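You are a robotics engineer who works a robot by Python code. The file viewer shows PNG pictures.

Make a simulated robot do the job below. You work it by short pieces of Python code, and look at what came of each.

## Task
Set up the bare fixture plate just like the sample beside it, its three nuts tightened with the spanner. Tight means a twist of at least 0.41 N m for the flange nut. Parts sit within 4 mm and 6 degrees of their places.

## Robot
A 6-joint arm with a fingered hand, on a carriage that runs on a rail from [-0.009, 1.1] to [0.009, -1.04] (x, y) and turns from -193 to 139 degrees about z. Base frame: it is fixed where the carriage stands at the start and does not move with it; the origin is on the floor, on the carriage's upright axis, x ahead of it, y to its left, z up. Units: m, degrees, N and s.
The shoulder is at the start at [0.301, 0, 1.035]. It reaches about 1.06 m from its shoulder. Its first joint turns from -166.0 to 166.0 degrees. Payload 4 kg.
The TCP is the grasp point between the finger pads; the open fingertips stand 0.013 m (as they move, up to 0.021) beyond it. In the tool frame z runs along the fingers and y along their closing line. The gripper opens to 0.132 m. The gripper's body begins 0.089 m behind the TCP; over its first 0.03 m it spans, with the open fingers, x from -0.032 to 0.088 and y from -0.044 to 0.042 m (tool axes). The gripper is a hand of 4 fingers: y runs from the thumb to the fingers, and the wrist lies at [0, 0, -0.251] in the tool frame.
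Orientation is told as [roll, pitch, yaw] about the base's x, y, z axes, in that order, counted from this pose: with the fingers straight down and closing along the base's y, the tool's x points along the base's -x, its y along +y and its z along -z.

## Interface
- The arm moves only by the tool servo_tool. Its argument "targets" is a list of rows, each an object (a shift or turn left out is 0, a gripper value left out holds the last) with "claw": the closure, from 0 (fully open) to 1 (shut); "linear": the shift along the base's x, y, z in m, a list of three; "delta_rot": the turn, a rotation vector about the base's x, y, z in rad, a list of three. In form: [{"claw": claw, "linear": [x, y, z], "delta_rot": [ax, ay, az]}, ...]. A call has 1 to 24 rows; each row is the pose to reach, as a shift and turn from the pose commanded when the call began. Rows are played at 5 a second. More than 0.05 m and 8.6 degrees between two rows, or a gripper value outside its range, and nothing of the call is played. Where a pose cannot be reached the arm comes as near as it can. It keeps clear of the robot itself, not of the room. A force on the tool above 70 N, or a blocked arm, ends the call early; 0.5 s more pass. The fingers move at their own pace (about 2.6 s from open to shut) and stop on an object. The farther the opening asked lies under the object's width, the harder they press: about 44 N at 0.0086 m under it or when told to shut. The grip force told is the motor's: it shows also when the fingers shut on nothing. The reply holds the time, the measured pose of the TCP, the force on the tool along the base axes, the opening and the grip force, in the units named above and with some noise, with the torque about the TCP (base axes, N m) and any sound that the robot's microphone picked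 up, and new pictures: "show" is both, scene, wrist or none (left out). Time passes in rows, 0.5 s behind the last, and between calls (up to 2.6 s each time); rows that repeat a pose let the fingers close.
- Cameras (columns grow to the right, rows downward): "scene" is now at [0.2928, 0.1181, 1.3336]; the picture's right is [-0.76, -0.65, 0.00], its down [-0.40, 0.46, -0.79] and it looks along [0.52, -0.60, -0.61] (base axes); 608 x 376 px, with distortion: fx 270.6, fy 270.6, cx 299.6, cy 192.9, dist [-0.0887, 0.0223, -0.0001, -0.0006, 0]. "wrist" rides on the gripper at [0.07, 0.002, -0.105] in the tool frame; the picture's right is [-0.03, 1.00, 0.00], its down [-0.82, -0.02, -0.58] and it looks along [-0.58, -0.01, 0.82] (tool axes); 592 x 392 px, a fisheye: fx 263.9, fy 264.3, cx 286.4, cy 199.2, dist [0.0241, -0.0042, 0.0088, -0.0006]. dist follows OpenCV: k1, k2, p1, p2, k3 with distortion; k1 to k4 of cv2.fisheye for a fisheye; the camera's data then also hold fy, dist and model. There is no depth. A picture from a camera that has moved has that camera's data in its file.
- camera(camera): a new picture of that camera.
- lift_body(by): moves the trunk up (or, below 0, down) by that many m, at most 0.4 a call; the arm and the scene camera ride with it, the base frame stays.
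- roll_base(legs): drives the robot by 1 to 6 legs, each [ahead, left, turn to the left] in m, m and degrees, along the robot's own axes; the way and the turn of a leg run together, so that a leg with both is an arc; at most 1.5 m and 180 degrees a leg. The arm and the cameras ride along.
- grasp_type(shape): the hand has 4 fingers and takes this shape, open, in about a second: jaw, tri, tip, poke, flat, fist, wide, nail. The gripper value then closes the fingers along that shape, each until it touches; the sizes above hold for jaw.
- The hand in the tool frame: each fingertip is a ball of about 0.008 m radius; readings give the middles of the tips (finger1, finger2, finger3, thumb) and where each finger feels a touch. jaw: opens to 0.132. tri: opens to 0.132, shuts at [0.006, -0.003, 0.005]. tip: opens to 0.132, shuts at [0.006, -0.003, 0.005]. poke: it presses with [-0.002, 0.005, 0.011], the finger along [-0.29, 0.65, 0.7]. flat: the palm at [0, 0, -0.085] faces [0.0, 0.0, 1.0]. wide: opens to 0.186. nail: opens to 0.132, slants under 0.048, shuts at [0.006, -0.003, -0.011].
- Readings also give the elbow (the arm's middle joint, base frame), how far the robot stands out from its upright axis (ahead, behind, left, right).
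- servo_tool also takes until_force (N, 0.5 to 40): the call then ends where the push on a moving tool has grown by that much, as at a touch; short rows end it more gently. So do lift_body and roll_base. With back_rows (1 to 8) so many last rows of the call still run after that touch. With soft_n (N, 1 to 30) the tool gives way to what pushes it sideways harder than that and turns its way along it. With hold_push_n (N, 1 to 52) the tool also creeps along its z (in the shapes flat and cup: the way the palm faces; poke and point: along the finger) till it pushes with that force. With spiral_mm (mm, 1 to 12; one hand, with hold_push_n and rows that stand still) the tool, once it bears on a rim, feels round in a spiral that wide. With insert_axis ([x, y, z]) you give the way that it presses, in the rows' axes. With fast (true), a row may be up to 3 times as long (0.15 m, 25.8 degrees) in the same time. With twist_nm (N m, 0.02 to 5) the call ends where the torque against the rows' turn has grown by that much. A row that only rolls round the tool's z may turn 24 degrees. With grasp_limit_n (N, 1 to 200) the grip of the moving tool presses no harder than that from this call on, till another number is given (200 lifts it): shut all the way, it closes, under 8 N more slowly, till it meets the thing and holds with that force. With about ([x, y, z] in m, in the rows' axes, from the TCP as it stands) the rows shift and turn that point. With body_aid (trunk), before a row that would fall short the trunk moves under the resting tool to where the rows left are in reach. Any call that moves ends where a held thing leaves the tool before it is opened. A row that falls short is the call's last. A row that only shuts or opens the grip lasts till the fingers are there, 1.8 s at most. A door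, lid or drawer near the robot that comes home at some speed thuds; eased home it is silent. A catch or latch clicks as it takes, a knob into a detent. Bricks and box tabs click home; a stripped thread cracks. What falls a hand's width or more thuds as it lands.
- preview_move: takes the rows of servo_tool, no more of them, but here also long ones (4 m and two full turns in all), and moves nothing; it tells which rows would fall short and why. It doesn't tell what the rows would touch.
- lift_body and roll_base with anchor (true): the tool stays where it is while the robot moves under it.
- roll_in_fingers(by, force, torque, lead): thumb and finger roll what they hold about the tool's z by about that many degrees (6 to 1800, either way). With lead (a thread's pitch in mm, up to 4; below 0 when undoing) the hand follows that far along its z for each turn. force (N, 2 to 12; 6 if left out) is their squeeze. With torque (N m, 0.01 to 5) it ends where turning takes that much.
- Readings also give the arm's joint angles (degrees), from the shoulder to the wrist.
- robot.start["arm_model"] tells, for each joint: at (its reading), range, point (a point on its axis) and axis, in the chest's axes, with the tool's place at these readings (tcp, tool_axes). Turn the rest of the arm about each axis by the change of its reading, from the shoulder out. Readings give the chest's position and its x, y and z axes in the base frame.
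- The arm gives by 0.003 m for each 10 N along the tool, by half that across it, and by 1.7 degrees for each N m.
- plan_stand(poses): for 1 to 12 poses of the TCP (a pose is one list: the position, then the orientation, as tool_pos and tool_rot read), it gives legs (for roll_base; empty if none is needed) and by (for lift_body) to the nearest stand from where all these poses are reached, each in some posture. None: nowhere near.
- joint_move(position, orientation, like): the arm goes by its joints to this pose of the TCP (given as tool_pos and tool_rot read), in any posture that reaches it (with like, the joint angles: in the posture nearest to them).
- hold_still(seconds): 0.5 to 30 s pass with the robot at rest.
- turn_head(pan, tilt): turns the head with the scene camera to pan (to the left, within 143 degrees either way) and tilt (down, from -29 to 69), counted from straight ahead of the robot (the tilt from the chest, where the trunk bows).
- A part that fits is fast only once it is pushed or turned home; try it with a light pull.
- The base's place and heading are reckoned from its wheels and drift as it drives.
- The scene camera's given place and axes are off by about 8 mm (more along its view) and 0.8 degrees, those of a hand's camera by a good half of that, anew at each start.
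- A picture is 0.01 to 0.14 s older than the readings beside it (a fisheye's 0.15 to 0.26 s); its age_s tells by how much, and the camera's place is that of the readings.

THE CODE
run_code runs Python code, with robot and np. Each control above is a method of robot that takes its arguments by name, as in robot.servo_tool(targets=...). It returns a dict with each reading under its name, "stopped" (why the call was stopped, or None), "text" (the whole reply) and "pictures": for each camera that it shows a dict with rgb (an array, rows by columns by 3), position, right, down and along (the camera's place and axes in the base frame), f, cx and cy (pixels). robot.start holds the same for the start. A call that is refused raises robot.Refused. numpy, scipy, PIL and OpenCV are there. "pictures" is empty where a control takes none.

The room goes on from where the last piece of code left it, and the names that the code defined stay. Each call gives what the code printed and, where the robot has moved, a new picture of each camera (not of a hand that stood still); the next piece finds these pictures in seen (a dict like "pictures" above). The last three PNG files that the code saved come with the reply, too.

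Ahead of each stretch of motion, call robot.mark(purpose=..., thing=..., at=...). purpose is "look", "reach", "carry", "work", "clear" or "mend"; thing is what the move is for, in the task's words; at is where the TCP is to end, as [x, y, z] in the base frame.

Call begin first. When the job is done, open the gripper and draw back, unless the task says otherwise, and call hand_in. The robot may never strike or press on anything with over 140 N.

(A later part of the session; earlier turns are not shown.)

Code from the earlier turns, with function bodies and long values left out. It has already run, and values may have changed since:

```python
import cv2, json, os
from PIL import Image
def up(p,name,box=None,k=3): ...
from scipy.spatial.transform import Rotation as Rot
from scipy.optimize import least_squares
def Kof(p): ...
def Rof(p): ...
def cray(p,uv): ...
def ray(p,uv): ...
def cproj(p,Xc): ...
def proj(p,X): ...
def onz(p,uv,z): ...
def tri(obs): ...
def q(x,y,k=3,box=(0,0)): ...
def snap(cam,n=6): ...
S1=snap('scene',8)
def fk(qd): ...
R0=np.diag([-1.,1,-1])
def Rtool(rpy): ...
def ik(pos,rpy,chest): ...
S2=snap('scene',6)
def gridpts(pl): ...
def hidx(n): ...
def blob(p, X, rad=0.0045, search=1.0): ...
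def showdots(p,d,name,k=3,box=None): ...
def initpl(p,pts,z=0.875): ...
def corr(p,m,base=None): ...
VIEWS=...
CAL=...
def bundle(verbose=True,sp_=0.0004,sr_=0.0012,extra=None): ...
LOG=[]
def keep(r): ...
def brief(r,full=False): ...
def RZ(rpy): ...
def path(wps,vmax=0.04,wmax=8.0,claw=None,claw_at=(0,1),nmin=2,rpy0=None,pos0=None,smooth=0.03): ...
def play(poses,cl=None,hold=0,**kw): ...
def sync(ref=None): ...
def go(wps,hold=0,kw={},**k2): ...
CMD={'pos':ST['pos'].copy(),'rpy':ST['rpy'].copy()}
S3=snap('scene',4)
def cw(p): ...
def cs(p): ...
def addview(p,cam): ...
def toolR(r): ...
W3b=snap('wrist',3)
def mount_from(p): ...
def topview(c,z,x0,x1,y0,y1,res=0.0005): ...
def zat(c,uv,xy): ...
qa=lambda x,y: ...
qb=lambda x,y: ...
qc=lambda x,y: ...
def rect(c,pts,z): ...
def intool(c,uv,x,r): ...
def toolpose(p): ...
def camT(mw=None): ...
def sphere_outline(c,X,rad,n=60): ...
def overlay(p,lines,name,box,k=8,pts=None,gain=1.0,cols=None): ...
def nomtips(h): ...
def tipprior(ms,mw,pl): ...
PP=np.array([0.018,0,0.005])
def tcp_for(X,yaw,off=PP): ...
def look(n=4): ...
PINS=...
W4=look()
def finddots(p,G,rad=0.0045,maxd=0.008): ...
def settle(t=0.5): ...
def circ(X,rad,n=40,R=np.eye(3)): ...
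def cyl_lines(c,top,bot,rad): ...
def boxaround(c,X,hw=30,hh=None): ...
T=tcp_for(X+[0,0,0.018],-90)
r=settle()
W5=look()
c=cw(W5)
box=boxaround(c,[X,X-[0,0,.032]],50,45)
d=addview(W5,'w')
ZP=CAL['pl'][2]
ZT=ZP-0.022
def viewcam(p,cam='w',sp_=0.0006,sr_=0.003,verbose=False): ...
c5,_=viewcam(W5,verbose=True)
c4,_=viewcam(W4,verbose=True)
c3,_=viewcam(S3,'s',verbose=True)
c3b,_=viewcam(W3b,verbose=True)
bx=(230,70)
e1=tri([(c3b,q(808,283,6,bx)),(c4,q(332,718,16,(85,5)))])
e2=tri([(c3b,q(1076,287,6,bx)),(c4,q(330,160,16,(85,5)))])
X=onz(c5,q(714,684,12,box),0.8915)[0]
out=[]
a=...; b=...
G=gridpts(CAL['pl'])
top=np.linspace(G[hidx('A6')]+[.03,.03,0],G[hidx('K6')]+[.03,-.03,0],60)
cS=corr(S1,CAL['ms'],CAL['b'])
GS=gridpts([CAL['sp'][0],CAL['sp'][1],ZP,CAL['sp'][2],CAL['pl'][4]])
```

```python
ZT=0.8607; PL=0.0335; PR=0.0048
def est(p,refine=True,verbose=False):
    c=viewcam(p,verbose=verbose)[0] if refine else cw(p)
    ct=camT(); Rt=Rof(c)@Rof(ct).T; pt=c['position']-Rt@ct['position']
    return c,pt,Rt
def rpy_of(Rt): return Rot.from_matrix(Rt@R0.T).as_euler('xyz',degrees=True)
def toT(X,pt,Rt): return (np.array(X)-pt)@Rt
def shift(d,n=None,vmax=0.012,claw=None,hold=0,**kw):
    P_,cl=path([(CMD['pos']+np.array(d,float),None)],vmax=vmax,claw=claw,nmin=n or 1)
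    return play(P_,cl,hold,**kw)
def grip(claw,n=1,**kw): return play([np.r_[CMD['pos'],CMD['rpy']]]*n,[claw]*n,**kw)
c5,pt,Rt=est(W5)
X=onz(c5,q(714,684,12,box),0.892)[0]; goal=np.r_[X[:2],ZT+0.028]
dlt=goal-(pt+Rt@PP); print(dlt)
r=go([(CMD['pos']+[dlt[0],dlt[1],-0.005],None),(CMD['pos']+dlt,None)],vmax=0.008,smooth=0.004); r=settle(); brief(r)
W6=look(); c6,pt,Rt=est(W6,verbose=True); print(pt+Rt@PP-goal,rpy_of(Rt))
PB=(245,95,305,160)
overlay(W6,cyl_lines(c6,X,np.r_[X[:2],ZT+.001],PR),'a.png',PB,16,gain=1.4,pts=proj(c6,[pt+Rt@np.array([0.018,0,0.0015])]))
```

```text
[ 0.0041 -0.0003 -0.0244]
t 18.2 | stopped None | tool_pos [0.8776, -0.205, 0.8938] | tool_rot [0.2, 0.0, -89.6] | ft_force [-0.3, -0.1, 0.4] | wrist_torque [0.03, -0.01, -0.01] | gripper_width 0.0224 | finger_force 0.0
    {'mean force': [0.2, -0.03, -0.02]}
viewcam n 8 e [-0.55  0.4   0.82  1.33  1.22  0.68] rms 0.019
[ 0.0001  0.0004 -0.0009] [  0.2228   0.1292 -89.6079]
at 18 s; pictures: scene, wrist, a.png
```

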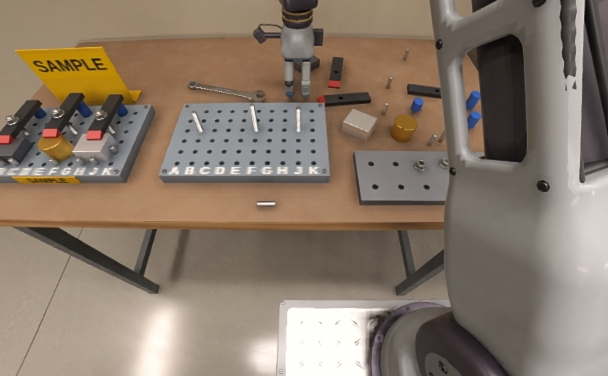

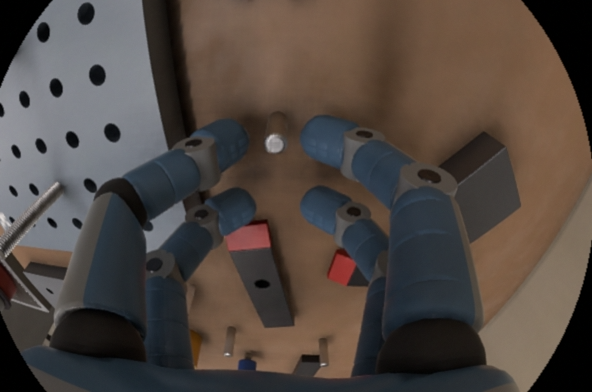

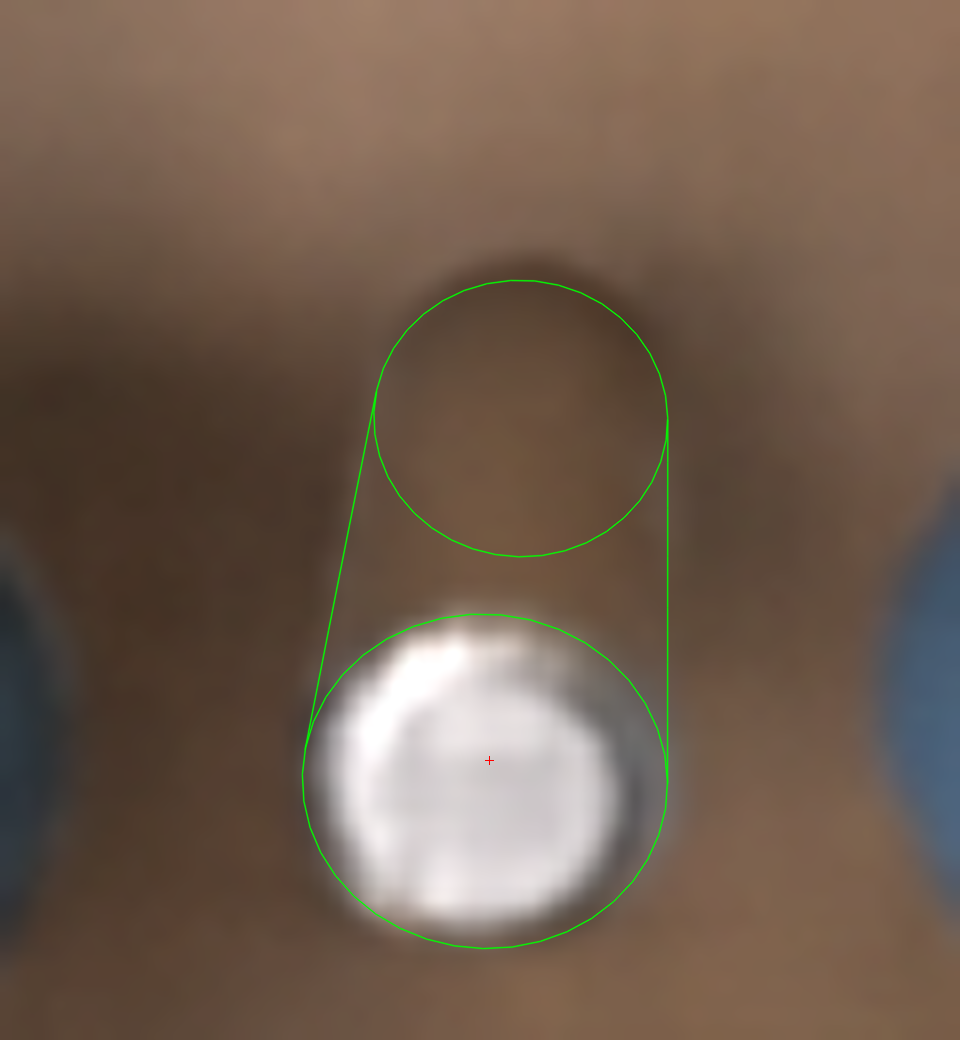

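```python
r=grip(1.0,n=1,grasp_limit_n=30); r=settle(); brief(r,1); 
W7=look(); c7,pt,Rt=est(W7,verbose=True)
overlay(W7,cyl_lines(c7,X,np.r_[X[:2],ZT+.001],PR),'a.png',PB,16,gain=1.4)
up(W7,'b.png',(170,80,400,260),5)
```

```text
t 20.0 | stopped None | tool_pos [0.8776, -0.205, 0.8937] | tool_rot [0.2, 0.0, -89.6] | ft_force [0.2, 0.3, 0.3] | wrist_torque [-0.01, 0.0, -0.01] | gripper_width 0.0044 | finger_force 29.7
    {'mean force': [0.2, -0.04, 0.27], 'touch': [[0.0188, 0.0045, 0.0052], None, None, [0.0176, -0.0049, 0.0043]]}
    tips [[0.0181, 0.0093, 0.004], [-0.018, 0.0045, 0.0027], [-0.018, -0.0052, 0.0032], [0.0181, -0.0093, 0.0049]] q [-18.9, 37.2, 0.0, 91.5, 0.1, 51.0, 18.3]
viewcam n 10 e [-0.51  0.53  0.81  1.62  1.3   0.8 ] rms 0.029
at 20 s; pictures: scene, wrist, a.png, b.png
```

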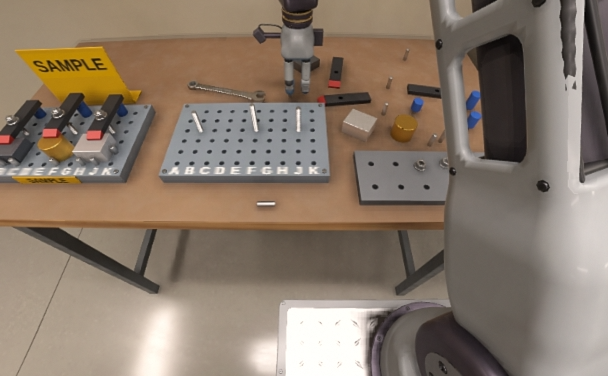

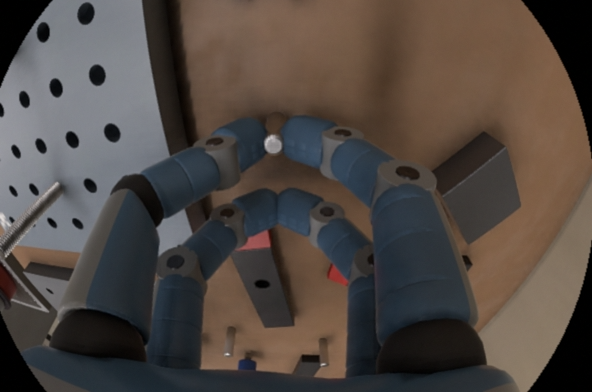

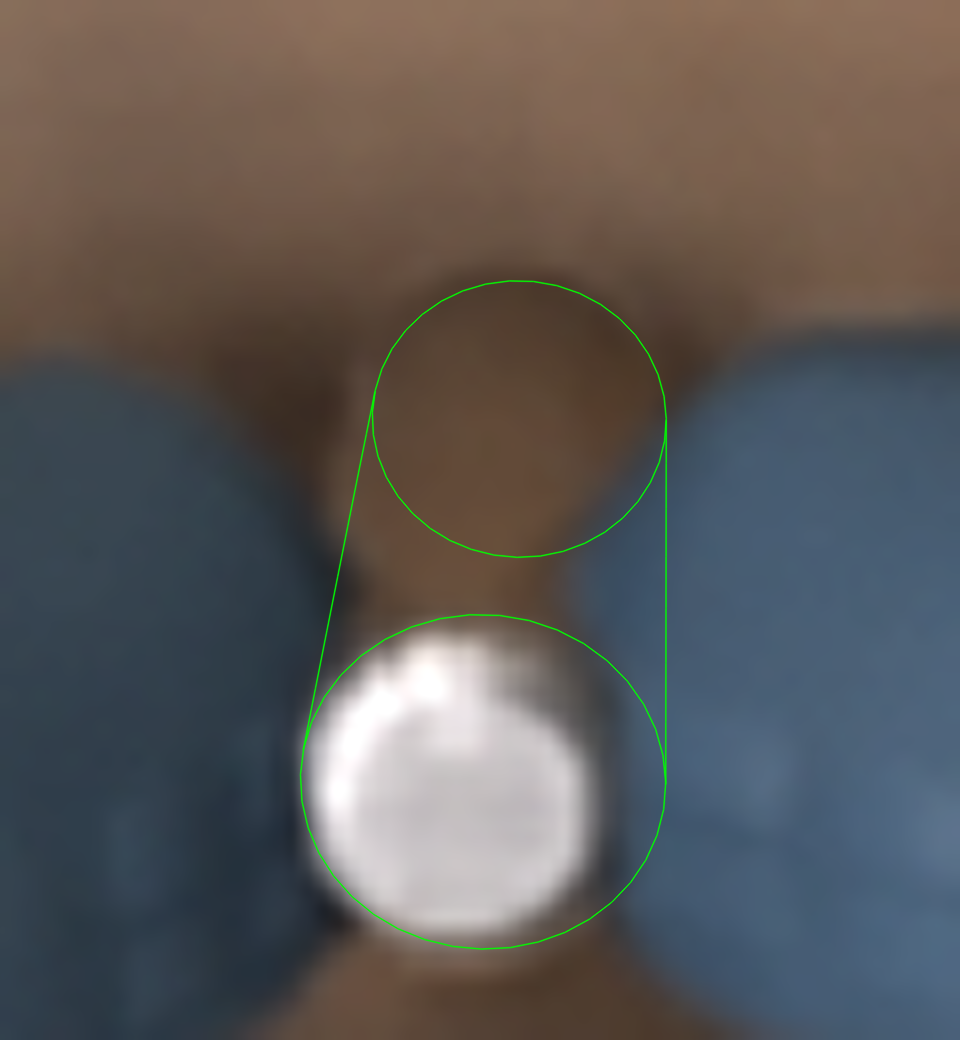

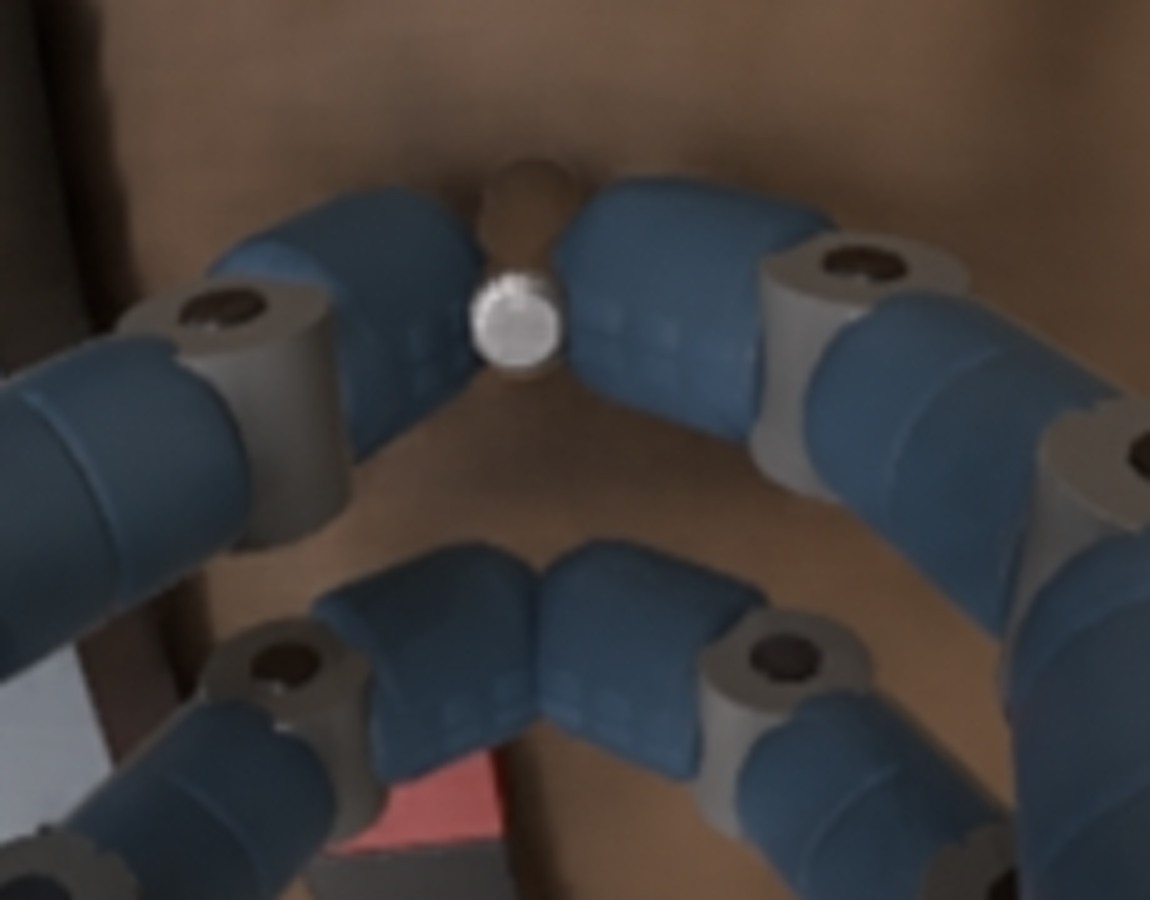

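```python
ct=camT()
def jT(uv,x):
    d=ray(ct,uv)[0]; o=ct['position']; return o+d*(x-o[0])/d[0]
for h,dip,pip in [(.0741,q(1356,433),q(1420,563)),(.0341,q(1196,412),q(1375,548)),(.0207,q(1110,404),q(1303,530)),(.0093,(342.5,132.5),(407,173))]:
    print(h,jT(dip,.027),jT(pip,.028))
c3,_=viewcam(S3,'s'); c2,_=viewcam(S2,'s'); c1=corr(S1,CAL['ms'],CAL['b']); 
PINS={n:onz(c3,tp,ZT+0.0312)[0] for n,tp in [('p2',qa(161,369)),('p3',qa(1102,79)),('p4',qa(966,302)),('p5',qa(932,510)),('p6',qa(1317,763)),('p7',qa(1407,733)),('p8',qb(1211,613))]}
print(PINS)
for n,a,b in [('heelS',q(1254,303),q(927,925)),('heelM',q(1427,346),q(803,1024)),('heelT',q(1430,283),q(902,1057)),('brass',q(1220,367),q(785,866)),('p5',q(1159,311),q(946,830)),('p6',q(1304,405),q(715,915)),('p7',q(1338,394),q(737,944)),('holeC',q(1312,272),q(1017,966)),('nut1',q(1265,490),q(572,835)),('nut2',q(1341,484),q(585,897)),('nut3',q(1530,484),q(613,1012))]:
    print(n,tri([(c2,a),(c4,b)]))
for n,z,pts in [('strapA',ZT+.012,[qa(476,320),qa(567,326),qa(589,143),qa(505,135)]),('strapB',ZT+.012,[qa(432,443),qa(447,498),qa(808,470),qa(783,418)]),('strapC',ZT+.012,[qa(1452,398),qa(1464,452),qa(1114,404),qa(1107,352)])]: print(n,rect(c3,pts,z))
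print(onz(c3,[qa(529,257),qa(564,463),qa(1337,405)],ZT+.012))
for n,pts,z in [('dark',[qa(274,216),qa(401,156),qa(301,96),qa(175,161)],ZT+.022),('alu',[qa(783,741),qa(858,628),qa(669,548),qa(584,654)],ZT+.030)]: print(n,rect(c3,pts,z))
for n,a,b in [('dark1',qa(274,216),q(1451,494)),('dark2',qa(175,161),q(1544,437)),('alu1',qa(584,654),q(743,716)),('alu1',qa(584,654),q(843,618)),('alu2',qa(783,741),q(743,716))]: print(n,tri([(c3,a),(c4,b)]))
```

```text
0.0741 [ 0.027   0.0681 -0.0185] [ 0.028   0.0562 -0.0502]
0.0341 [ 0.027   0.0465 -0.0145] [ 0.028   0.0524 -0.0477]
0.0207 [ 0.027   0.0356 -0.0127] [ 0.028   0.0459 -0.0446]
0.0093 [ 0.027   0.0256 -0.0114] [ 0.028   0.038  -0.0429]
{'p2': array([ 0.8783, -0.1885,  0.8919]), 'p3': array([ 1.0561, -0.5159,  0.8919]), 'p4': array([ 0.9197, -0.4408,  0.8919]), 'p5': array([ 0.8185, -0.4119,  0.8919]), 'p6': array([ 0.7208, -0.4989,  0.8919]), 'p7': array([ 0.7329, -0.5275,  0.8919]), 'p8': array([ 0.5479, -0.5596,  0.8919])}
heelS (array([ 0.8266, -0.4864,  0.8942]), [array([-0.3,  0.5]), array([0.3, 0.8])])
heelM (array([ 0.7776, -0.6069,  0.8993]), [array([-0.4,  0.6]), array([0.3, 0.7])])
heelT (array([ 0.8424, -0.6295,  0.9073]), [array([-0.3,  0.5]), array([0.3, 0.6])])
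brass (array([ 0.7524, -0.4426,  0.8964]), [array([-0.2,  0.2]), array([0.2, 0.4])])
p5 (array([ 0.8179, -0.4107,  0.8919]), [array([-0.1,  0.2]), array([0.1, 0.4])])
p6 (array([ 0.7217, -0.4989,  0.8918]), [array([-0.,  0.]), array([0. , 0.1])])
p7 (array([ 0.7339, -0.5279,  0.8911]), [array([-0.1,  0.2]), array([0.1, 0.3])])
holeC (array([ 0.9009, -0.5649,  0.871 ]), [array([-0.1,  0.2]), array([0.1, 0.3])])
nut1 (array([ 0.6509, -0.4566,  0.8848]), [array([ 0.4, -0.4]), array([-0.2, -0.7])])
nut2 (array([ 0.6534, -0.5075,  0.888 ]), [array([-0.1,  0.1]), array([0. , 0.1])])
nut3 (array([ 0.6567, -0.6448,  0.8895]), [array([ 0.3, -0.3]), array([-0.1, -0.4])])
strapA (array([ 0.9854, -0.311 ]), array([0.0294, 0.1091, 0.0297, 0.1107]), array([-94.7514,  -8.6807,  81.9429, 171.5033]))
strapB (array([ 0.8642, -0.3283]), array([0.026 , 0.1123, 0.0254, 0.1114]), array([-172.5098,  -81.7561,    9.6795,   97.9035]))
strapC (array([ 0.901 , -0.5468]), array([0.0279, 0.1115, 0.0274, 0.1124]), array([169.9324,  80.7919,  -8.1464, -98.9561]))
[[ 0.9678 -0.3078  0.8727]
 [ 0.8606 -0.311   0.8727]
 [ 0.8999 -0.5639  0.8727]]
dark (array([ 1.0098, -0.2275]), array([0.0568, 0.0505, 0.06  , 0.0467]), array([ -49.7289,   42.0319,  134.0694, -133.9815]))
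alu (array([ 0.7634, -0.3448]), array([0.0513, 0.0582, 0.0517, 0.0591]), array([ -31.3594,   57.3021,  147.6325, -122.3235]))
dark1 (array([ 0.9717, -0.222 ,  0.8833]), [array([-0.3,  0.3]), array([0.3, 0.9])])
dark2 (array([ 1.007 , -0.1887,  0.882 ]), [array([-0.1,  0.1]), array([0.1, 0.4])])
alu1 (array([ 0.7265, -0.3059,  0.9298]), [array([ 3.7, -4. ]), array([ -3.8, -11.3])])
alu1 (array([ 0.7583, -0.3067,  0.8901]), [array([ 0.1, -0.1]), array([-0.1, -0.3])])
alu2 (array([ 0.7278, -0.3574,  0.8896]), [array([ 0.3, -0.3]), array([-0.2, -0.8])])
at 20 s; pictures: none, as the robot has not moved
```

```python
G=gridpts(CAL['pl']); ZP=CAL['pl'][2]; PYAW=np.degrees(CAL['pl'][3])
def H(n): return gridpts(CAL['pl'])[hidx(n)]
OBJ={}
def BOX(n,c,size,yaw,z0,z1): OBJ[n]=('b',np.array(c[:2],float),np.array(size,float)/2,yaw,z0,z1)
def CYL(n,c,r_,z0,z1): OBJ[n]=('c',np.array(c[:2],float),r_,0,z0,z1)
BOX('table',(0.84,-0.1),(0.66,1.26),0,ZT-.03,ZT)
BOX('plate',G.mean(0),(.21,.33),PYAW,ZT,ZP)
BOX('rack',(0.631,-0.512),(.121,.371),0.5,ZT,ZT+.014)
BOX('sample',(0.717,0.305),(.21,.33),PYAW,ZT,ZP+.07); BOX('sign',(0.86,0.305),(.06,.23),0,ZT,ZT+.16)
BOX('pillar',(1.05,-0.9),(.6,.32),0,0,2.5); BOX('wall',(1.27,0),(.2,4),0,0,2.5)
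for n,h in [('B4',.053),('F4',.069),('J4',.061)]: CYL('stud'+n,H(n),.005,ZP,ZP+h)
for n,X in PINS.items():
    if n!='p2': CYL(n,X,.005,ZT,ZT+PL)
BOX('p1',(0.5667,-0.152),(.01,.034),1,ZT,ZT+.01)
HEEL={'S':np.array([0.8266,-0.4864,0.8942]),'M':np.array([0.7776,-0.6069,0.8993]),'T':np.array([0.8424,-0.6295,0.9073])}
for n,X in HEEL.items(): CYL('heel'+n,X,.012,ZT,X[2]+.002)
CYL('brass',(0.7524,-0.4426),.025,ZT,ZT+.038); BOX('alu',(0.7634,-0.3448),(.052,.059),-31.9,ZT,ZT+.03); BOX('dark',(1.008,-0.2275),(.05,.058),43,ZT,ZT+.022)
BOX('strapA',(0.9765,-0.3097),(.13,.028),-8.6,ZT,ZT+.012); BOX('strapB',(0.863,-0.3194),(.13,.028),98.1,ZT,ZT+.012); BOX('strapC',(0.8996,-0.5557),(.13,.028),80.9,ZT,ZT+.012)
NUT={1:np.array([0.6509,-0.4566]),2:np.array([0.6534,-0.5075]),3:np.array([0.6567,-0.6448])}
for n,X in NUT.items(): CYL('nut%d'%n,X,.012,ZT,0.889)
for i,y in enumerate((-0.556,-0.606,-0.656)): CYL('peg%d'%i,(0.601,y),.009,ZT,0.89)
BOX('spanner',(0.905,-0.02),(.22,.03),74,ZT,ZT+.01)
def sdf(o,P):
    k,c,sz,yaw,z0,z1=o; d=P[:,:2]-c; dz=np.abs(P[:,2]-(z0+z1)/2)-(z1-z0)/2
    if k=='b':
        a=np.radians(yaw); l=np.c_[d[:,0]*np.cos(a)+d[:,1]*np.sin(a),-d[:,0]*np.sin(a)+d[:,1]*np.cos(a)]; qq=np.c_[np.abs(l)-sz,dz]
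    else: qq=np.c_[np.linalg.norm(d,axis=1)-sz,dz]
    return np.linalg.norm(np.maximum(qq,0),axis=1)+np.minimum(qq.max(1),0)
HH=[.0093,.0207,.0341,.0741]
def handspheres(h):
    dip=[np.interp(h,HH,[.0256,.0356,.0465,.0681])+.001,np.interp(h,HH,[-.0114,-.0127,-.0145,-.0185])+.003]
    pip=[np.interp(h,HH,[.038,.0459,.0524,.0562])+.001,np.interp(h,HH,[-.0429,-.0446,-.0477,-.0502])+.003]
    ch=np.array([[h,.005,.008],[*dip,.0105],[*pip,.012],[.033,-.09,.013]]); S=[]
    for a,b in zip(ch[:-1],ch[1:]):
        for t in np.linspace(0,1,8): 
            y,z,rr=a+(b-a)*t
            for sx in(.018,-.018):
                for sy in(1,-1): S.append([sx,sy*y,z,rr])
    for x in(-.012,.012,.04,.07):
        for y in ((-.025,0,.025) if x<.03 else (0,)): S.append([x,y,-.109,.02])
    for z in(-.15,-.19,-.23,-.26): S.append([0,0,z,.047])
    return np.array(S)
def clearance(tcp,rpy,h,skip=(),n=2):
    S=handspheres(h); P=np.array(tcp)+S[:,:3]@Rtool([0,0,rpy] if np.isscalar(rpy) else rpy).T
    c=sorted([(round(float((sdf(o,P)-S[:,3]).min())*1000,1),k) for k,o in OBJ.items() if k not in skip]); return c[:n]
def pathclear(poses,h,skip=(),held=None):
    out=[]
    for a,b in zip(np.vstack([np.r_[CMD['pos'],CMD['rpy']],poses[:-1]]),poses):
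        for t in(.33,.66,1):
            P_=a+(b-a)*t; c=clearance(P_[:3],P_[3:],h,skip,1)[0]
            if held is not None:
                Q=P_[:3]+held[:,:3]@Rtool(P_[3:]).T
                c=min(c,min((round(float((sdf(o,Q)-held[:,3]).min())*1000,1),'held-'+k) for k,o in OBJ.items() if k not in skip))
            out.append(c)
    return sorted(set(out))[:3]
for n in ['A2','B1','C1','E2','F1','H1','J1','K2']:
    print(n,{y:clearance(tcp_for(H(n)+[0,0,.012],y),y,.017,('plate',),1)[0] for y in(-60,-75,-90,-105,-120,-135,-150)})
    CYL('pin'+n,H(n),.005,ZP,ZP+.018)
for n in ['A2','B1','C1','E2','F1','H1','J1','K2']: del OBJ['pin'+n]
for n,X in PINS.items():
    if n!='p2': print(n,{y:clearance(tcp_for(np.r_[X[:2],ZT+.028],y),y,.019,(n,'table'),1)[0] for y in(0,-30,-60,-90,-120,-150,-180)})
```

```text
A2 {-60: (3.5, 'studB4'), -75: (-5.5, 'studB4'), -90: (1.1, 'studB4'), -105: (8.7, 'studB4'), -120: (6.7, 'studB4'), -135: (12.5, 'studB4'), -150: (22.4, 'studB4')}
B1 {-60: (1.4, 'pinA2'), -75: (8.1, 'pinA2'), -90: (15.8, 'pinA2'), -105: (22.9, 'pinA2'), -120: (27.7, 'table'), -135: (27.7, 'table'), -150: (27.7, 'table')}
C1 {-60: (13.1, 'pinB1'), -75: (17.5, 'pinB1'), -90: (21.4, 'pinB1'), -105: (17.3, 'pinB1'), -120: (12.8, 'pinB1'), -135: (7.2, 'pinB1'), -150: (0.6, 'pinB1')}
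E2 {-60: (3.1, 'studF4'), -75: (-6.8, 'studF4'), -90: (0.1, 'studF4'), -105: (8.1, 'studF4'), -120: (6.0, 'studF4'), -135: (11.9, 'studF4'), -150: (19.4, 'pinC1')}
F1 {-60: (1.4, 'pinE2'), -75: (8.1, 'pinE2'), -90: (15.8, 'pinE2'), -105: (22.9, 'pinE2'), -120: (27.7, 'table'), -135: (27.7, 'table'), -150: (27.7, 'table')}
H1 {-60: (22.5, 'studJ4'), -75: (21.6, 'studJ4'), -90: (27.7, 'table'), -105: (27.7, 'table'), -120: (27.7, 'table'), -135: (27.7, 'table'), -150: (20.7, 'pinF1')}
J1 {-60: (13.1, 'pinH1'), -75: (17.5, 'pinH1'), -90: (21.4, 'pinH1'), -105: (17.3, 'pinH1'), -120: (12.8, 'pinH1'), -135: (7.2, 'pinH1'), -150: (0.6, 'pinH1')}
K2 {-60: (5.9, 'studJ4'), -75: (8.4, 'studJ4'), -90: (15.4, 'pinJ1'), -105: (7.7, 'pinJ1'), -120: (1.1, 'pinJ1'), -135: (-1.3, 'pinJ1'), -150: (1.4, 'pinJ1')}
p3 {0: (48.9, 'wall'), -30: (47.9, 'wall'), -60: (44.3, 'wall'), -90: (56.2, 'wall'), -120: (62.3, 'wall'), -150: (48.9, 'wall'), -180: (41.9, 'wall')}
p4 {0: (24.2, 'strapC'), -30: (20.1, 'strapC'), -60: (11.8, 'strapC'), -90: (12.6, 'strapC'), -120: (11.5, 'strapC'), -150: (13.4, 'strapC'), -180: (24.2, 'strapC')}
p5 {0: (9.9, 'strapB'), -30: (5.8, 'heelS'), -60: (3.3, 'brass'), -90: (-2.7, 'brass'), -120: (-8.5, 'brass'), -150: (5.7, 'brass'), -180: (-4.7, 'brass')}
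p6 {0: (-8.5, 'brass'), -30: (-4.1, 'brass'), -60: (3.1, 'p7'), -90: (-2.9, 'p7'), -120: (3.3, 'p7'), -150: (-7.7, 'p7'), -180: (-1.8, 'p7')}
p7 {0: (-1.8, 'p6'), -30: (11.5, 'p6'), -60: (18.4, 'rack'), -90: (16.1, 'rack'), -120: (4.7, 'p6'), -150: (-7.7, 'p6'), -180: (-1.8, 'p6')}
p8 {0: (6.0, 'rack'), -30: (-5.6, 'peg0'), -60: (5.2, 'peg0'), -90: (5.7, 'peg0'), -120: (7.5, 'rack'), -150: (11.6, 'rack'), -180: (18.8, 'rack')}
at 20 s; pictures: none, as the robot has not moved
```

```python
c7,pt,Rt=est(W7); X=onz(c5,q(714,684,12,box),0.892)[0]
FOOT=toT(np.r_[X[:2],ZT],pt,Rt); print('foot',FOOT,'axis',Rt.T@[0,0,-1])
BIAS=CMD['pos']-pt; print(BIAS)
T=tcp_for(H('A2')+[0,0,.004],-135,FOOT)
robot.mark(purpose='carry',thing='dowel pin to hole A2',at=list(T))
P_,cl=path([(CMD['pos']+[0,0,0.075],-90),([0.80,-0.10,1.012],-110),(T+[0.03,-0.005,0.085],-130),(T+[0,0,0.035],-135),(T,-135)],vmax=0.04,smooth=0.03)
held=np.array([[*FOOT[:2],z,.005] for z in(.005,.017,FOOT[2]-.004)])
print(len(P_),pathclear(P_,.01,('plate','table'),held)); print(P_)
```

```text
foot [ 0.0175 -0.0003  0.0321] axis [-0.0024 -0.0039  1.    ]
[-0.0008  0.0009  0.0001]
14 [(21.0, 'studB4'), (22.3, 'studB4'), (23.6, 'studB4')]
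[[   0.8788   -0.2049    0.9042    0.        0.      -90.    ]
 [   0.8788   -0.2049    0.9286    0.        0.      -90.    ]
 [   0.8737   -0.1982    0.9643    0.        0.      -91.2895]
 [   0.8542   -0.1721    0.9817    0.        0.      -96.2554]
 [   0.8328   -0.1436    0.9937    0.        0.     -101.6831]
 [   0.8113   -0.1151    1.0053    0.        0.     -107.106 ]
 [   0.7872   -0.0869    1.0108    0.        0.     -112.3355]
 [   0.7614   -0.0596    1.0097    0.        0.     -117.2172]
 [   0.7354   -0.0325    1.0081    0.        0.     -122.069 ]
 [   0.7094   -0.0055    1.0061    0.        0.     -126.9318]
 [   0.6835    0.013     0.9888    0.        0.     -131.5841]
 [   0.666     0.0163    0.9559    0.        0.     -134.5051]
 [   0.663     0.0168    0.9318    0.        0.     -135.    ]
 [   0.663     0.0168    0.9205    0.        0.     -135.    ]]
at 20 s; pictures: none, as the robot has not moved
```

```python
r=play(P_,cl); r=settle(); brief(r,1)
W8=look(); d=addview(W8,'w'); bundle(False,extra=tipprior); print(CAL['mw']*1000,CAL['pl']*1000)
c8,pt,Rt=est(W8,verbose=True); print('foot-hole',pt+Rt@FOOT-H('A2'),rpy_of(Rt))
F=pt+Rt@FOOT; TOP=pt+Rt@(FOOT-[0,0,.0315])
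overlay(W8,cyl_lines(c8,TOP,F+[0,0,.001],PR)+[proj(c8,circ(H('A2'),.005))],'a.png',PB,16,gain=1.1,cols=[(0,255,0)]*4+[(255,0,0)])
up(W8,'b.png',PB,16)
```

```text
t 24.4 | stopped None | tool_pos [0.6623, 0.0178, 0.92] | tool_rot [0.1, 0.0, -134.9] | ft_force [-0.2, 0.7, 0.4] | wrist_torque [-0.01, 0.01, -0.01] | gripper_width 0.0043 | finger_force 30.3
    {'mean force': [-0.32, -0.46, -0.36], 'touch': [[0.0177, 0.0047, 0.005], None, None, [0.018, -0.0049, 0.0038]]}
    tips [[0.0181, 0.0093, 0.004], [-0.018, 0.0045, 0.0027], [-0.018, -0.0052, 0.0032], [0.0178, -0.01, 0.0046]] q [-49.5, 29.1, 0.0, 101.6, -0.2, 49.5, 94.5]
[ 5.3061  4.1489  7.2978 -4.7273 -3.3802 -3.301 ] [644.7737  29.8578 884.4717   8.3548  30.0166]
viewcam n 16 e [ 0.81  0.16 -0.56 -1.77 -0.92 -0.19] rms 0.047
foot-hole [ 0.0006 -0.0007  0.0025] [   0.117    -0.2372 -134.9005]
at 24 s; pictures: scene, wrist, a.png, b.png
```

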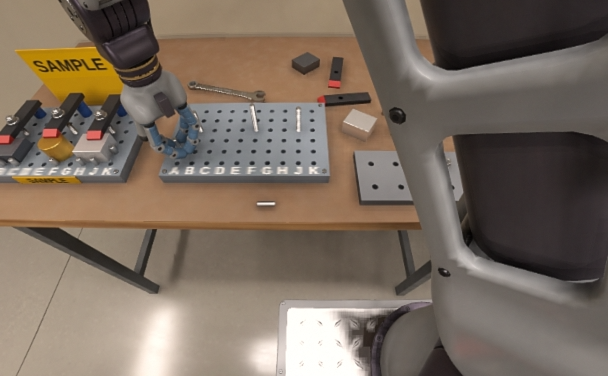

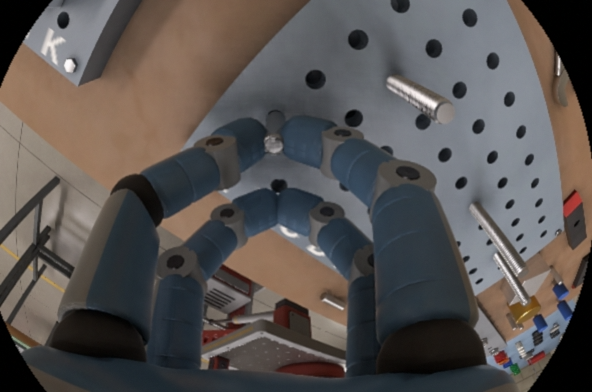

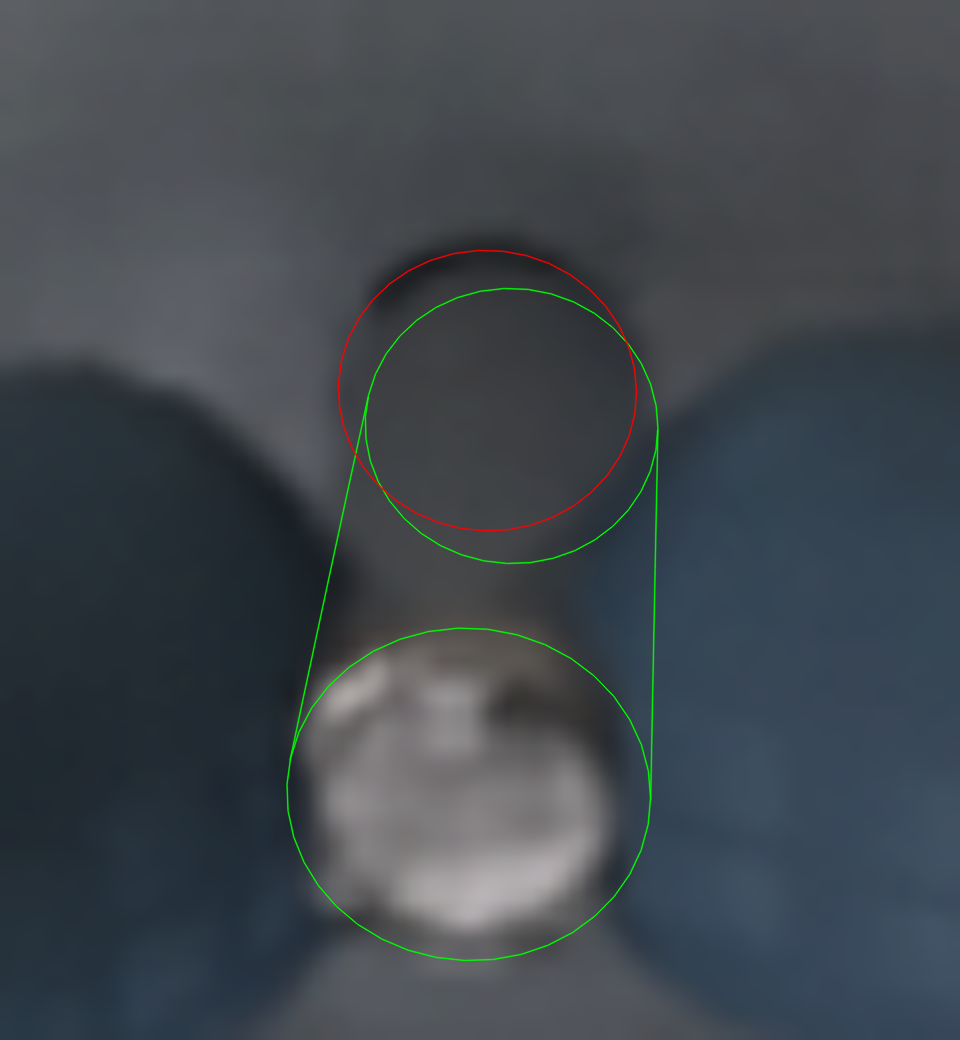

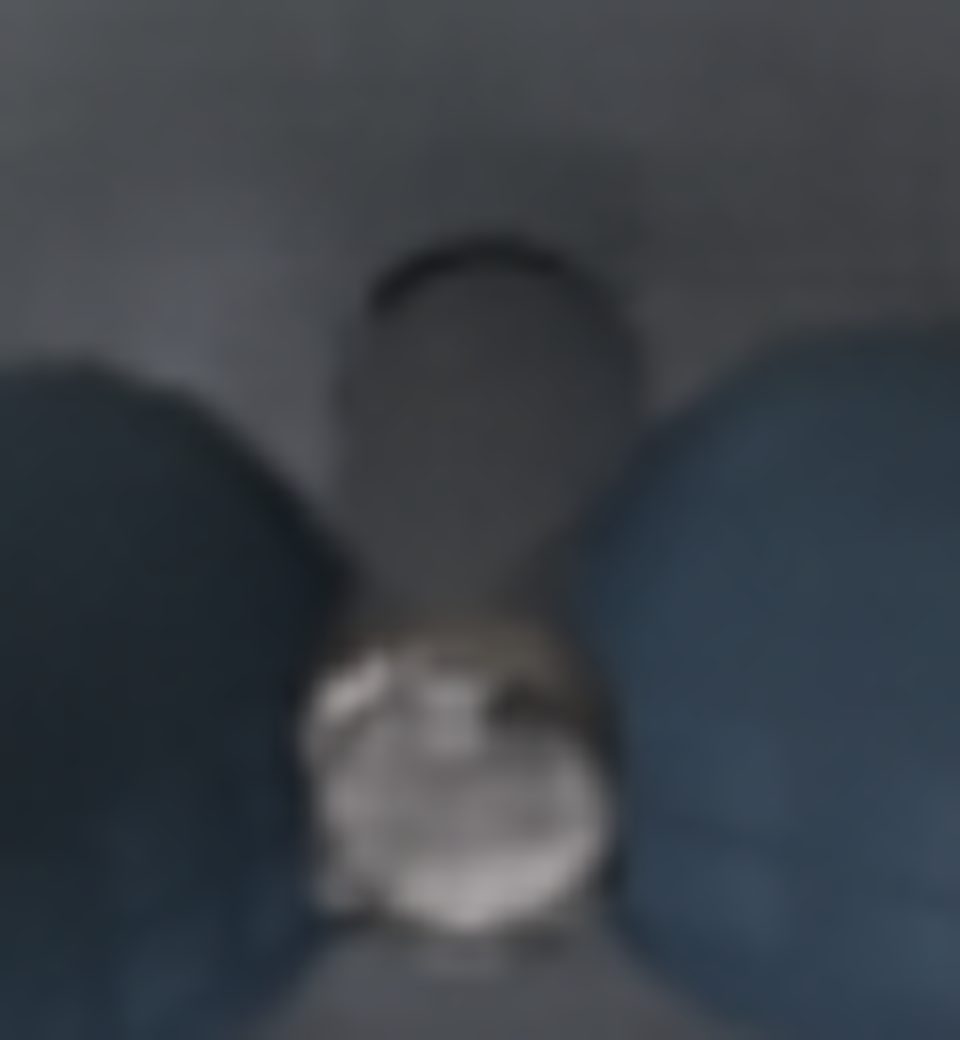

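```python
PR=0.005
def footfix(c,pt,Rt,uv,FOOT,up_=0.001):
    # foot rim centre seen at uv, on the plane of the known foot height
    z=(pt+Rt@FOOT)[2]+up_; X=onz(c,uv,z)[0]; F=toT(X,pt,Rt); return np.r_[F[:2],FOOT[2]]
FOOT=footfix(c8,pt,Rt,q(495,411,16,PB),FOOT); print(FOOT)
dlt=H('A2')-(pt+Rt@FOOT); print(dlt)
def lower(dxy,dz,step=0.002,force=6,**kw):
    n=int(np.ceil(abs(dz)/step)); base=np.r_[CMD['pos'],CMD['rpy']]
    P_=[base+[dxy[0],dxy[1],0,0,0,0]] if np.hypot(*dxy[:2])>2e-4 else []
    P_+=[base+[dxy[0],dxy[1],dz*(i+1)/n,0,0,0] for i in range(n)]
    return play(np.array(P_),None,0,until_force=force,**kw)
z0=pt[2]; r=lower(dlt[:2],dlt[2]-0.018); brief(r,1)
W9=look(); c9,pt,Rt=est(W9,verbose=True); print('foot-hole',pt+Rt@FOOT-H('A2'))
up(W9,'b.png',PB,16)
```

```text
[ 0.0181 -0.0008  0.0321]
[-0.0006 -0.     -0.0025]
t 27.1 | stopped None | tool_pos [0.6623, 0.0164, 0.9017] | tool_rot [0.1, 0.0, -134.9] | ft_force [-1.5, 0.0, 3.5] | wrist_torque [0.04, 0.02, 0.01] | gripper_width 0.0044 | finger_force 30.5
    {'touch': [[0.0175, 0.0052, 0.0041], None, None, [0.0182, -0.0053, 0.0041]], "joints allow a turn about the tool's z of": [70.0, -260.0]}
    tips [[0.0184, 0.009, 0.0046], [-0.018, 0.0045, 0.0027], [-0.018, -0.0052, 0.0032], [0.0178, -0.01, 0.0046]] q [-49.5, 30.6, 0.0, 102.4, -0.2, 47.1, 94.5]
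viewcam n 15 e [ 0.31  0.26 -1.48 -0.98 -0.81  0.03] rms 0.038
foot-hole [ 0.0001  0.0001 -0.0149]
at 27 s; pictures: scene, wrist, b.png
```

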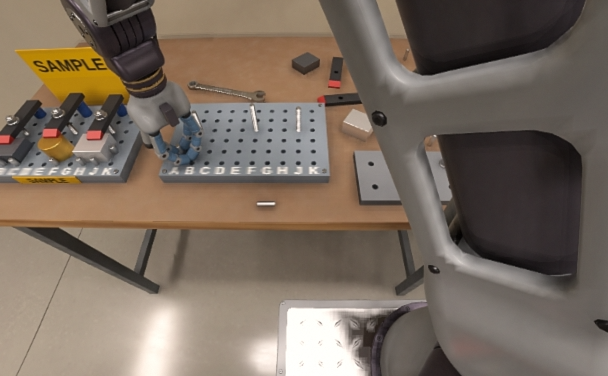

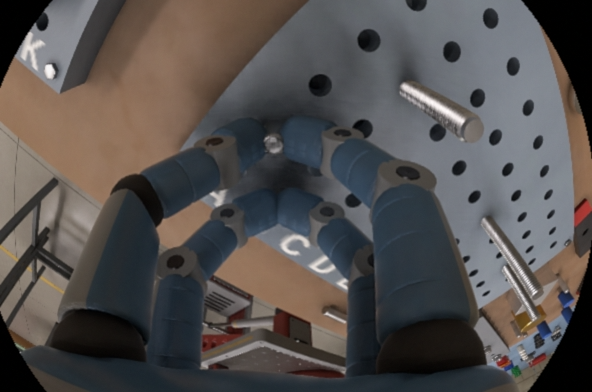

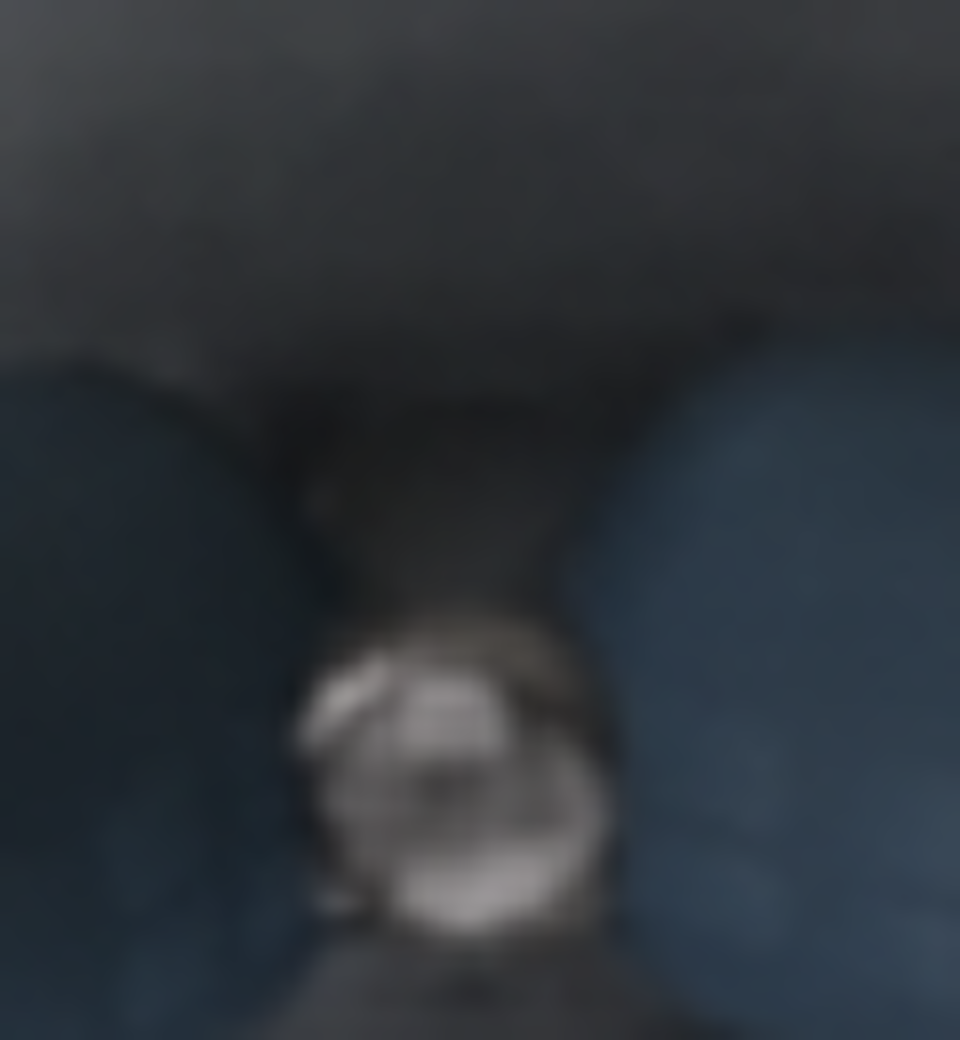

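```python
robot.mark(purpose='work',thing='dowel pin in hole A2',at=list(CMD['pos']-[0,0,.001]))
r=shift([0,0,-0.002],n=2,hold=2); brief(r,1)
W9=look(); c9,pt,Rt=est(W9,verbose=True); print('foot-hole',pt+Rt@FOOT-H('A2'),CMD['pos']-pt)
```

```text
t 27.9 | stopped None | tool_pos [0.6622, 0.0164, 0.9016] | tool_rot [0.1, 0.1, -134.9] | ft_force [-2.9, -0.5, 4.4] | wrist_torque [0.03, -0.02, 0.02] | gripper_width 0.0044 | finger_force 30.0
    {'mean force': [-1.7, -0.52, 4.19], 'touch': [[0.0188, 0.005, 0.0039], None, None, [0.0182, -0.0048, 0.0035]], "joints allow a turn about the tool's z of": [70.0, -260.0]}
    tips [[0.0184, 0.009, 0.0046], [-0.018, 0.0045, 0.0027], [-0.018, -0.0052, 0.0032], [0.0178, -0.01, 0.0046]] q [-49.6, 30.5, 0.0, 102.6, -0.2, 46.8, 94.5]
viewcam n 14 e [-1.01  0.46  0.87 -0.14 -0.42  0.05] rms 0.048
foot-hole [ 0.0005  0.0004 -0.0165] [-0.0006 -0.0004 -0.002 ]
at 28 s; pictures: scene, wrist
```

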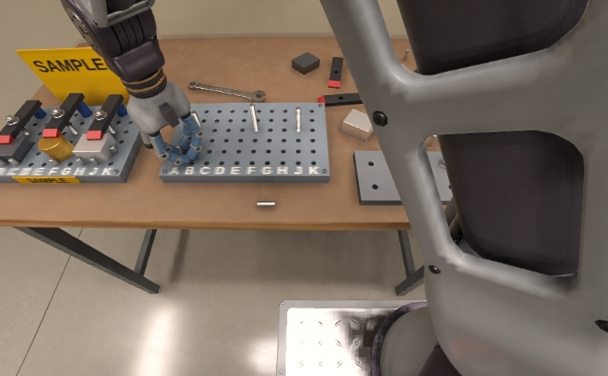

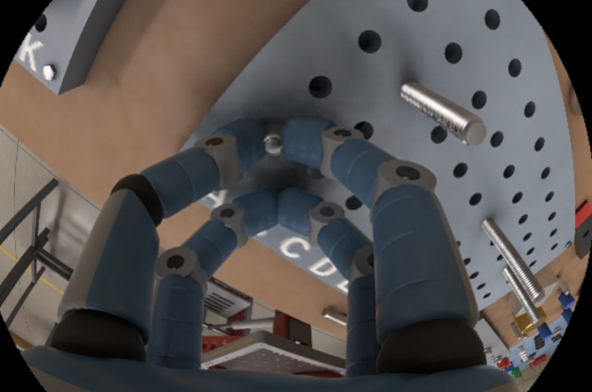

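```python
print(LOG[-2]['text'][:400]); print(LOG[-1]['text'][:300])
CYL('pinA2',H('A2'),.005,ZP,ZP+.018)
def hgap(claw): return 0.0741-0.0668*claw
X=PINS['p4']; yaw=-90
T=tcp_for(np.r_[X[:2],ZT+PL+0.014],yaw)
P_,cl=path([(CMD['pos']+[0,0,0.04],None),(CMD['pos']+[0.02,-0.02,0.09],-130),(T+[-0.04,0.06,0.06],-92),(T+[0,0,0.02],yaw),(T,yaw)],vmax=0.045)
print(len(P_),pathclear(P_,.0187,('plate','table','pinA2')))
```

```text
t: 27.1
tool_pos: [0.6623, 0.0164, 0.9017]
tool_rot: [0.1, 0.0, -134.9]
ft_force: [-1.5, 0.0, 3.5]
wrist_torque: [0.04, 0.02, 0.01]
gripper_width: 0.0044
finger_force: 30.5
shape: tip
fingertips: [[0.0184, 0.009, 0.0046], [-0.018, 0.0045, 0.0027], [-0.018, -0.0052, 0.0032], [0.0178, -0.01, 0.0046]]
touch: [[0.0175, 0.0052, 0.0041], -, -, [0.0182, -0.0053, 0.0041]]
joint angles: [-49.5, 30.6, 0.0, 
t: 27.9
tool_pos: [0.6622, 0.0164, 0.9016]
tool_rot: [0.1, 0.1, -134.9]
ft_force: [-2.9, -0.5, 4.4]
mean force: [-1.7, -0.52, 4.19]
wrist_torque: [0.03, -0.02, 0.02]
gripper_width: 0.0044
finger_force: 30.0
shape: tip
fingertips: [[0.0184, 0.009, 0.0046], [-0.018, 0.0045, 0.0027], [-0.018, -0.0052, 
17 [(11.6, 'p4'), (12.0, 'studB4'), (13.1, 'studB4')]
at 28 s; pictures: none, as the robot has not moved
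```

```python
def rectify(c,X,ext,n=81):
    u=np.linspace(-ext,ext,n); gx,gy=np.meshgrid(u,u)
    uv=proj(c,np.c_[X[0]+gx.ravel(),X[1]+gy.ravel(),np.full(n*n,X[2])]).astype(np.float32)
    return cv2.remap(c['rgb'].astype(np.float32),uv[:,0].reshape(n,n),uv[:,1].reshape(n,n),cv2.INTER_CUBIC),gx,gy
def pintop(c,X,ext=0.012):
    X=np.array(X,float)
    for it in range(3):
        im,gx,gy=rectify(c,X,ext if it==0 else 0.0075)
        sat=(im[...,0]-im[...,2])/(im[...,0]+im[...,2]+8); bg=np.percentile(sat,80)
        w=np.clip((0.62-sat/bg)/0.25,0,1)*(sat>-0.07)
        n,lab,st,cen=cv2.connectedComponentsWithStats((w>0.3).astype(np.uint8))
        k=1+np.argmax([st[i,4]/(1+(np.hypot(*(cen[i]-40))/25)**4) for i in range(1,n)])
        m=cv2.dilate((lab==k).astype(np.uint8),np.ones((3,3)))>0; w=w*m
        X=X+np.array([(w*gx).sum(),(w*gy).sum(),0])/w.sum()
    return X,np.sqrt(w.sum()/np.pi)*(gx[0,1]-gx[0,0])
ZPT=ZT+0.0318
c5,_=viewcam(W5); c6,_=viewcam(W6)
print(pintop(c5,[0.879,-0.188,ZPT]),pintop(c6,[0.879,-0.188,ZPT]),onz(c5,q(714,684,12,box),ZPT))
def release_and_go(P_,claw=0.85,unload=0.002,claw2=None):
    b=np.r_[CMD['pos']+[0,0,unload],CMD['rpy']]
    return play(np.vstack([b,b,P_]),[claw]*2+[claw]*3+[claw2 or claw]*(len(P_)-3))
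robot.mark(purpose='reach',thing='second dowel pin',at=list(T-[0,0,.02]))
r=release_and_go(P_,0.86,claw2=0.83); r=settle(); brief(r)
def hoverlook(X0):
    W=look(); c,pt,Rt=est(W,refine=False); X,rad=pintop(c,np.r_[X0[:2],ZPT]); print('pin',X,'r',round(rad,5),'moved',np.round((X-X0)[:2]*1000,1))
    overlay(W,cyl_lines(c,X,np.r_[X[:2],ZT+.001],PR),'a.png',boxaround(c,[X,X-[0,0,.03]],30,32),12,gain=1.3)
    return W,c,pt,Rt,X
W,c,pt,Rt,X=hoverlook(PINS['p4'])
```

```text
(array([ 0.879 , -0.1872,  0.8925]), np.float64(0.004584412336349491)) (array([ 0.8794, -0.1872,  0.8925]), np.float64(0.004823863148689275)) [[ 0.8793 -0.1873  0.8925]]
t 32.7 | stopped None | tool_pos [0.9192, -0.4584, 0.9138] | tool_rot [-0.2, 0.1, -89.7] | ft_force [-1.1, -0.4, 0.3] | wrist_torque [-0.02, -0.03, -0.01] | gripper_width 0.0218 | finger_force 0.0
    {'mean force': [-0.06, 0.33, 0.26]}
pin [ 0.9222 -0.4404  0.8925] r 0.00457 moved [2.5 0.4]
at 33 s; pictures: scene, wrist, a.png
```

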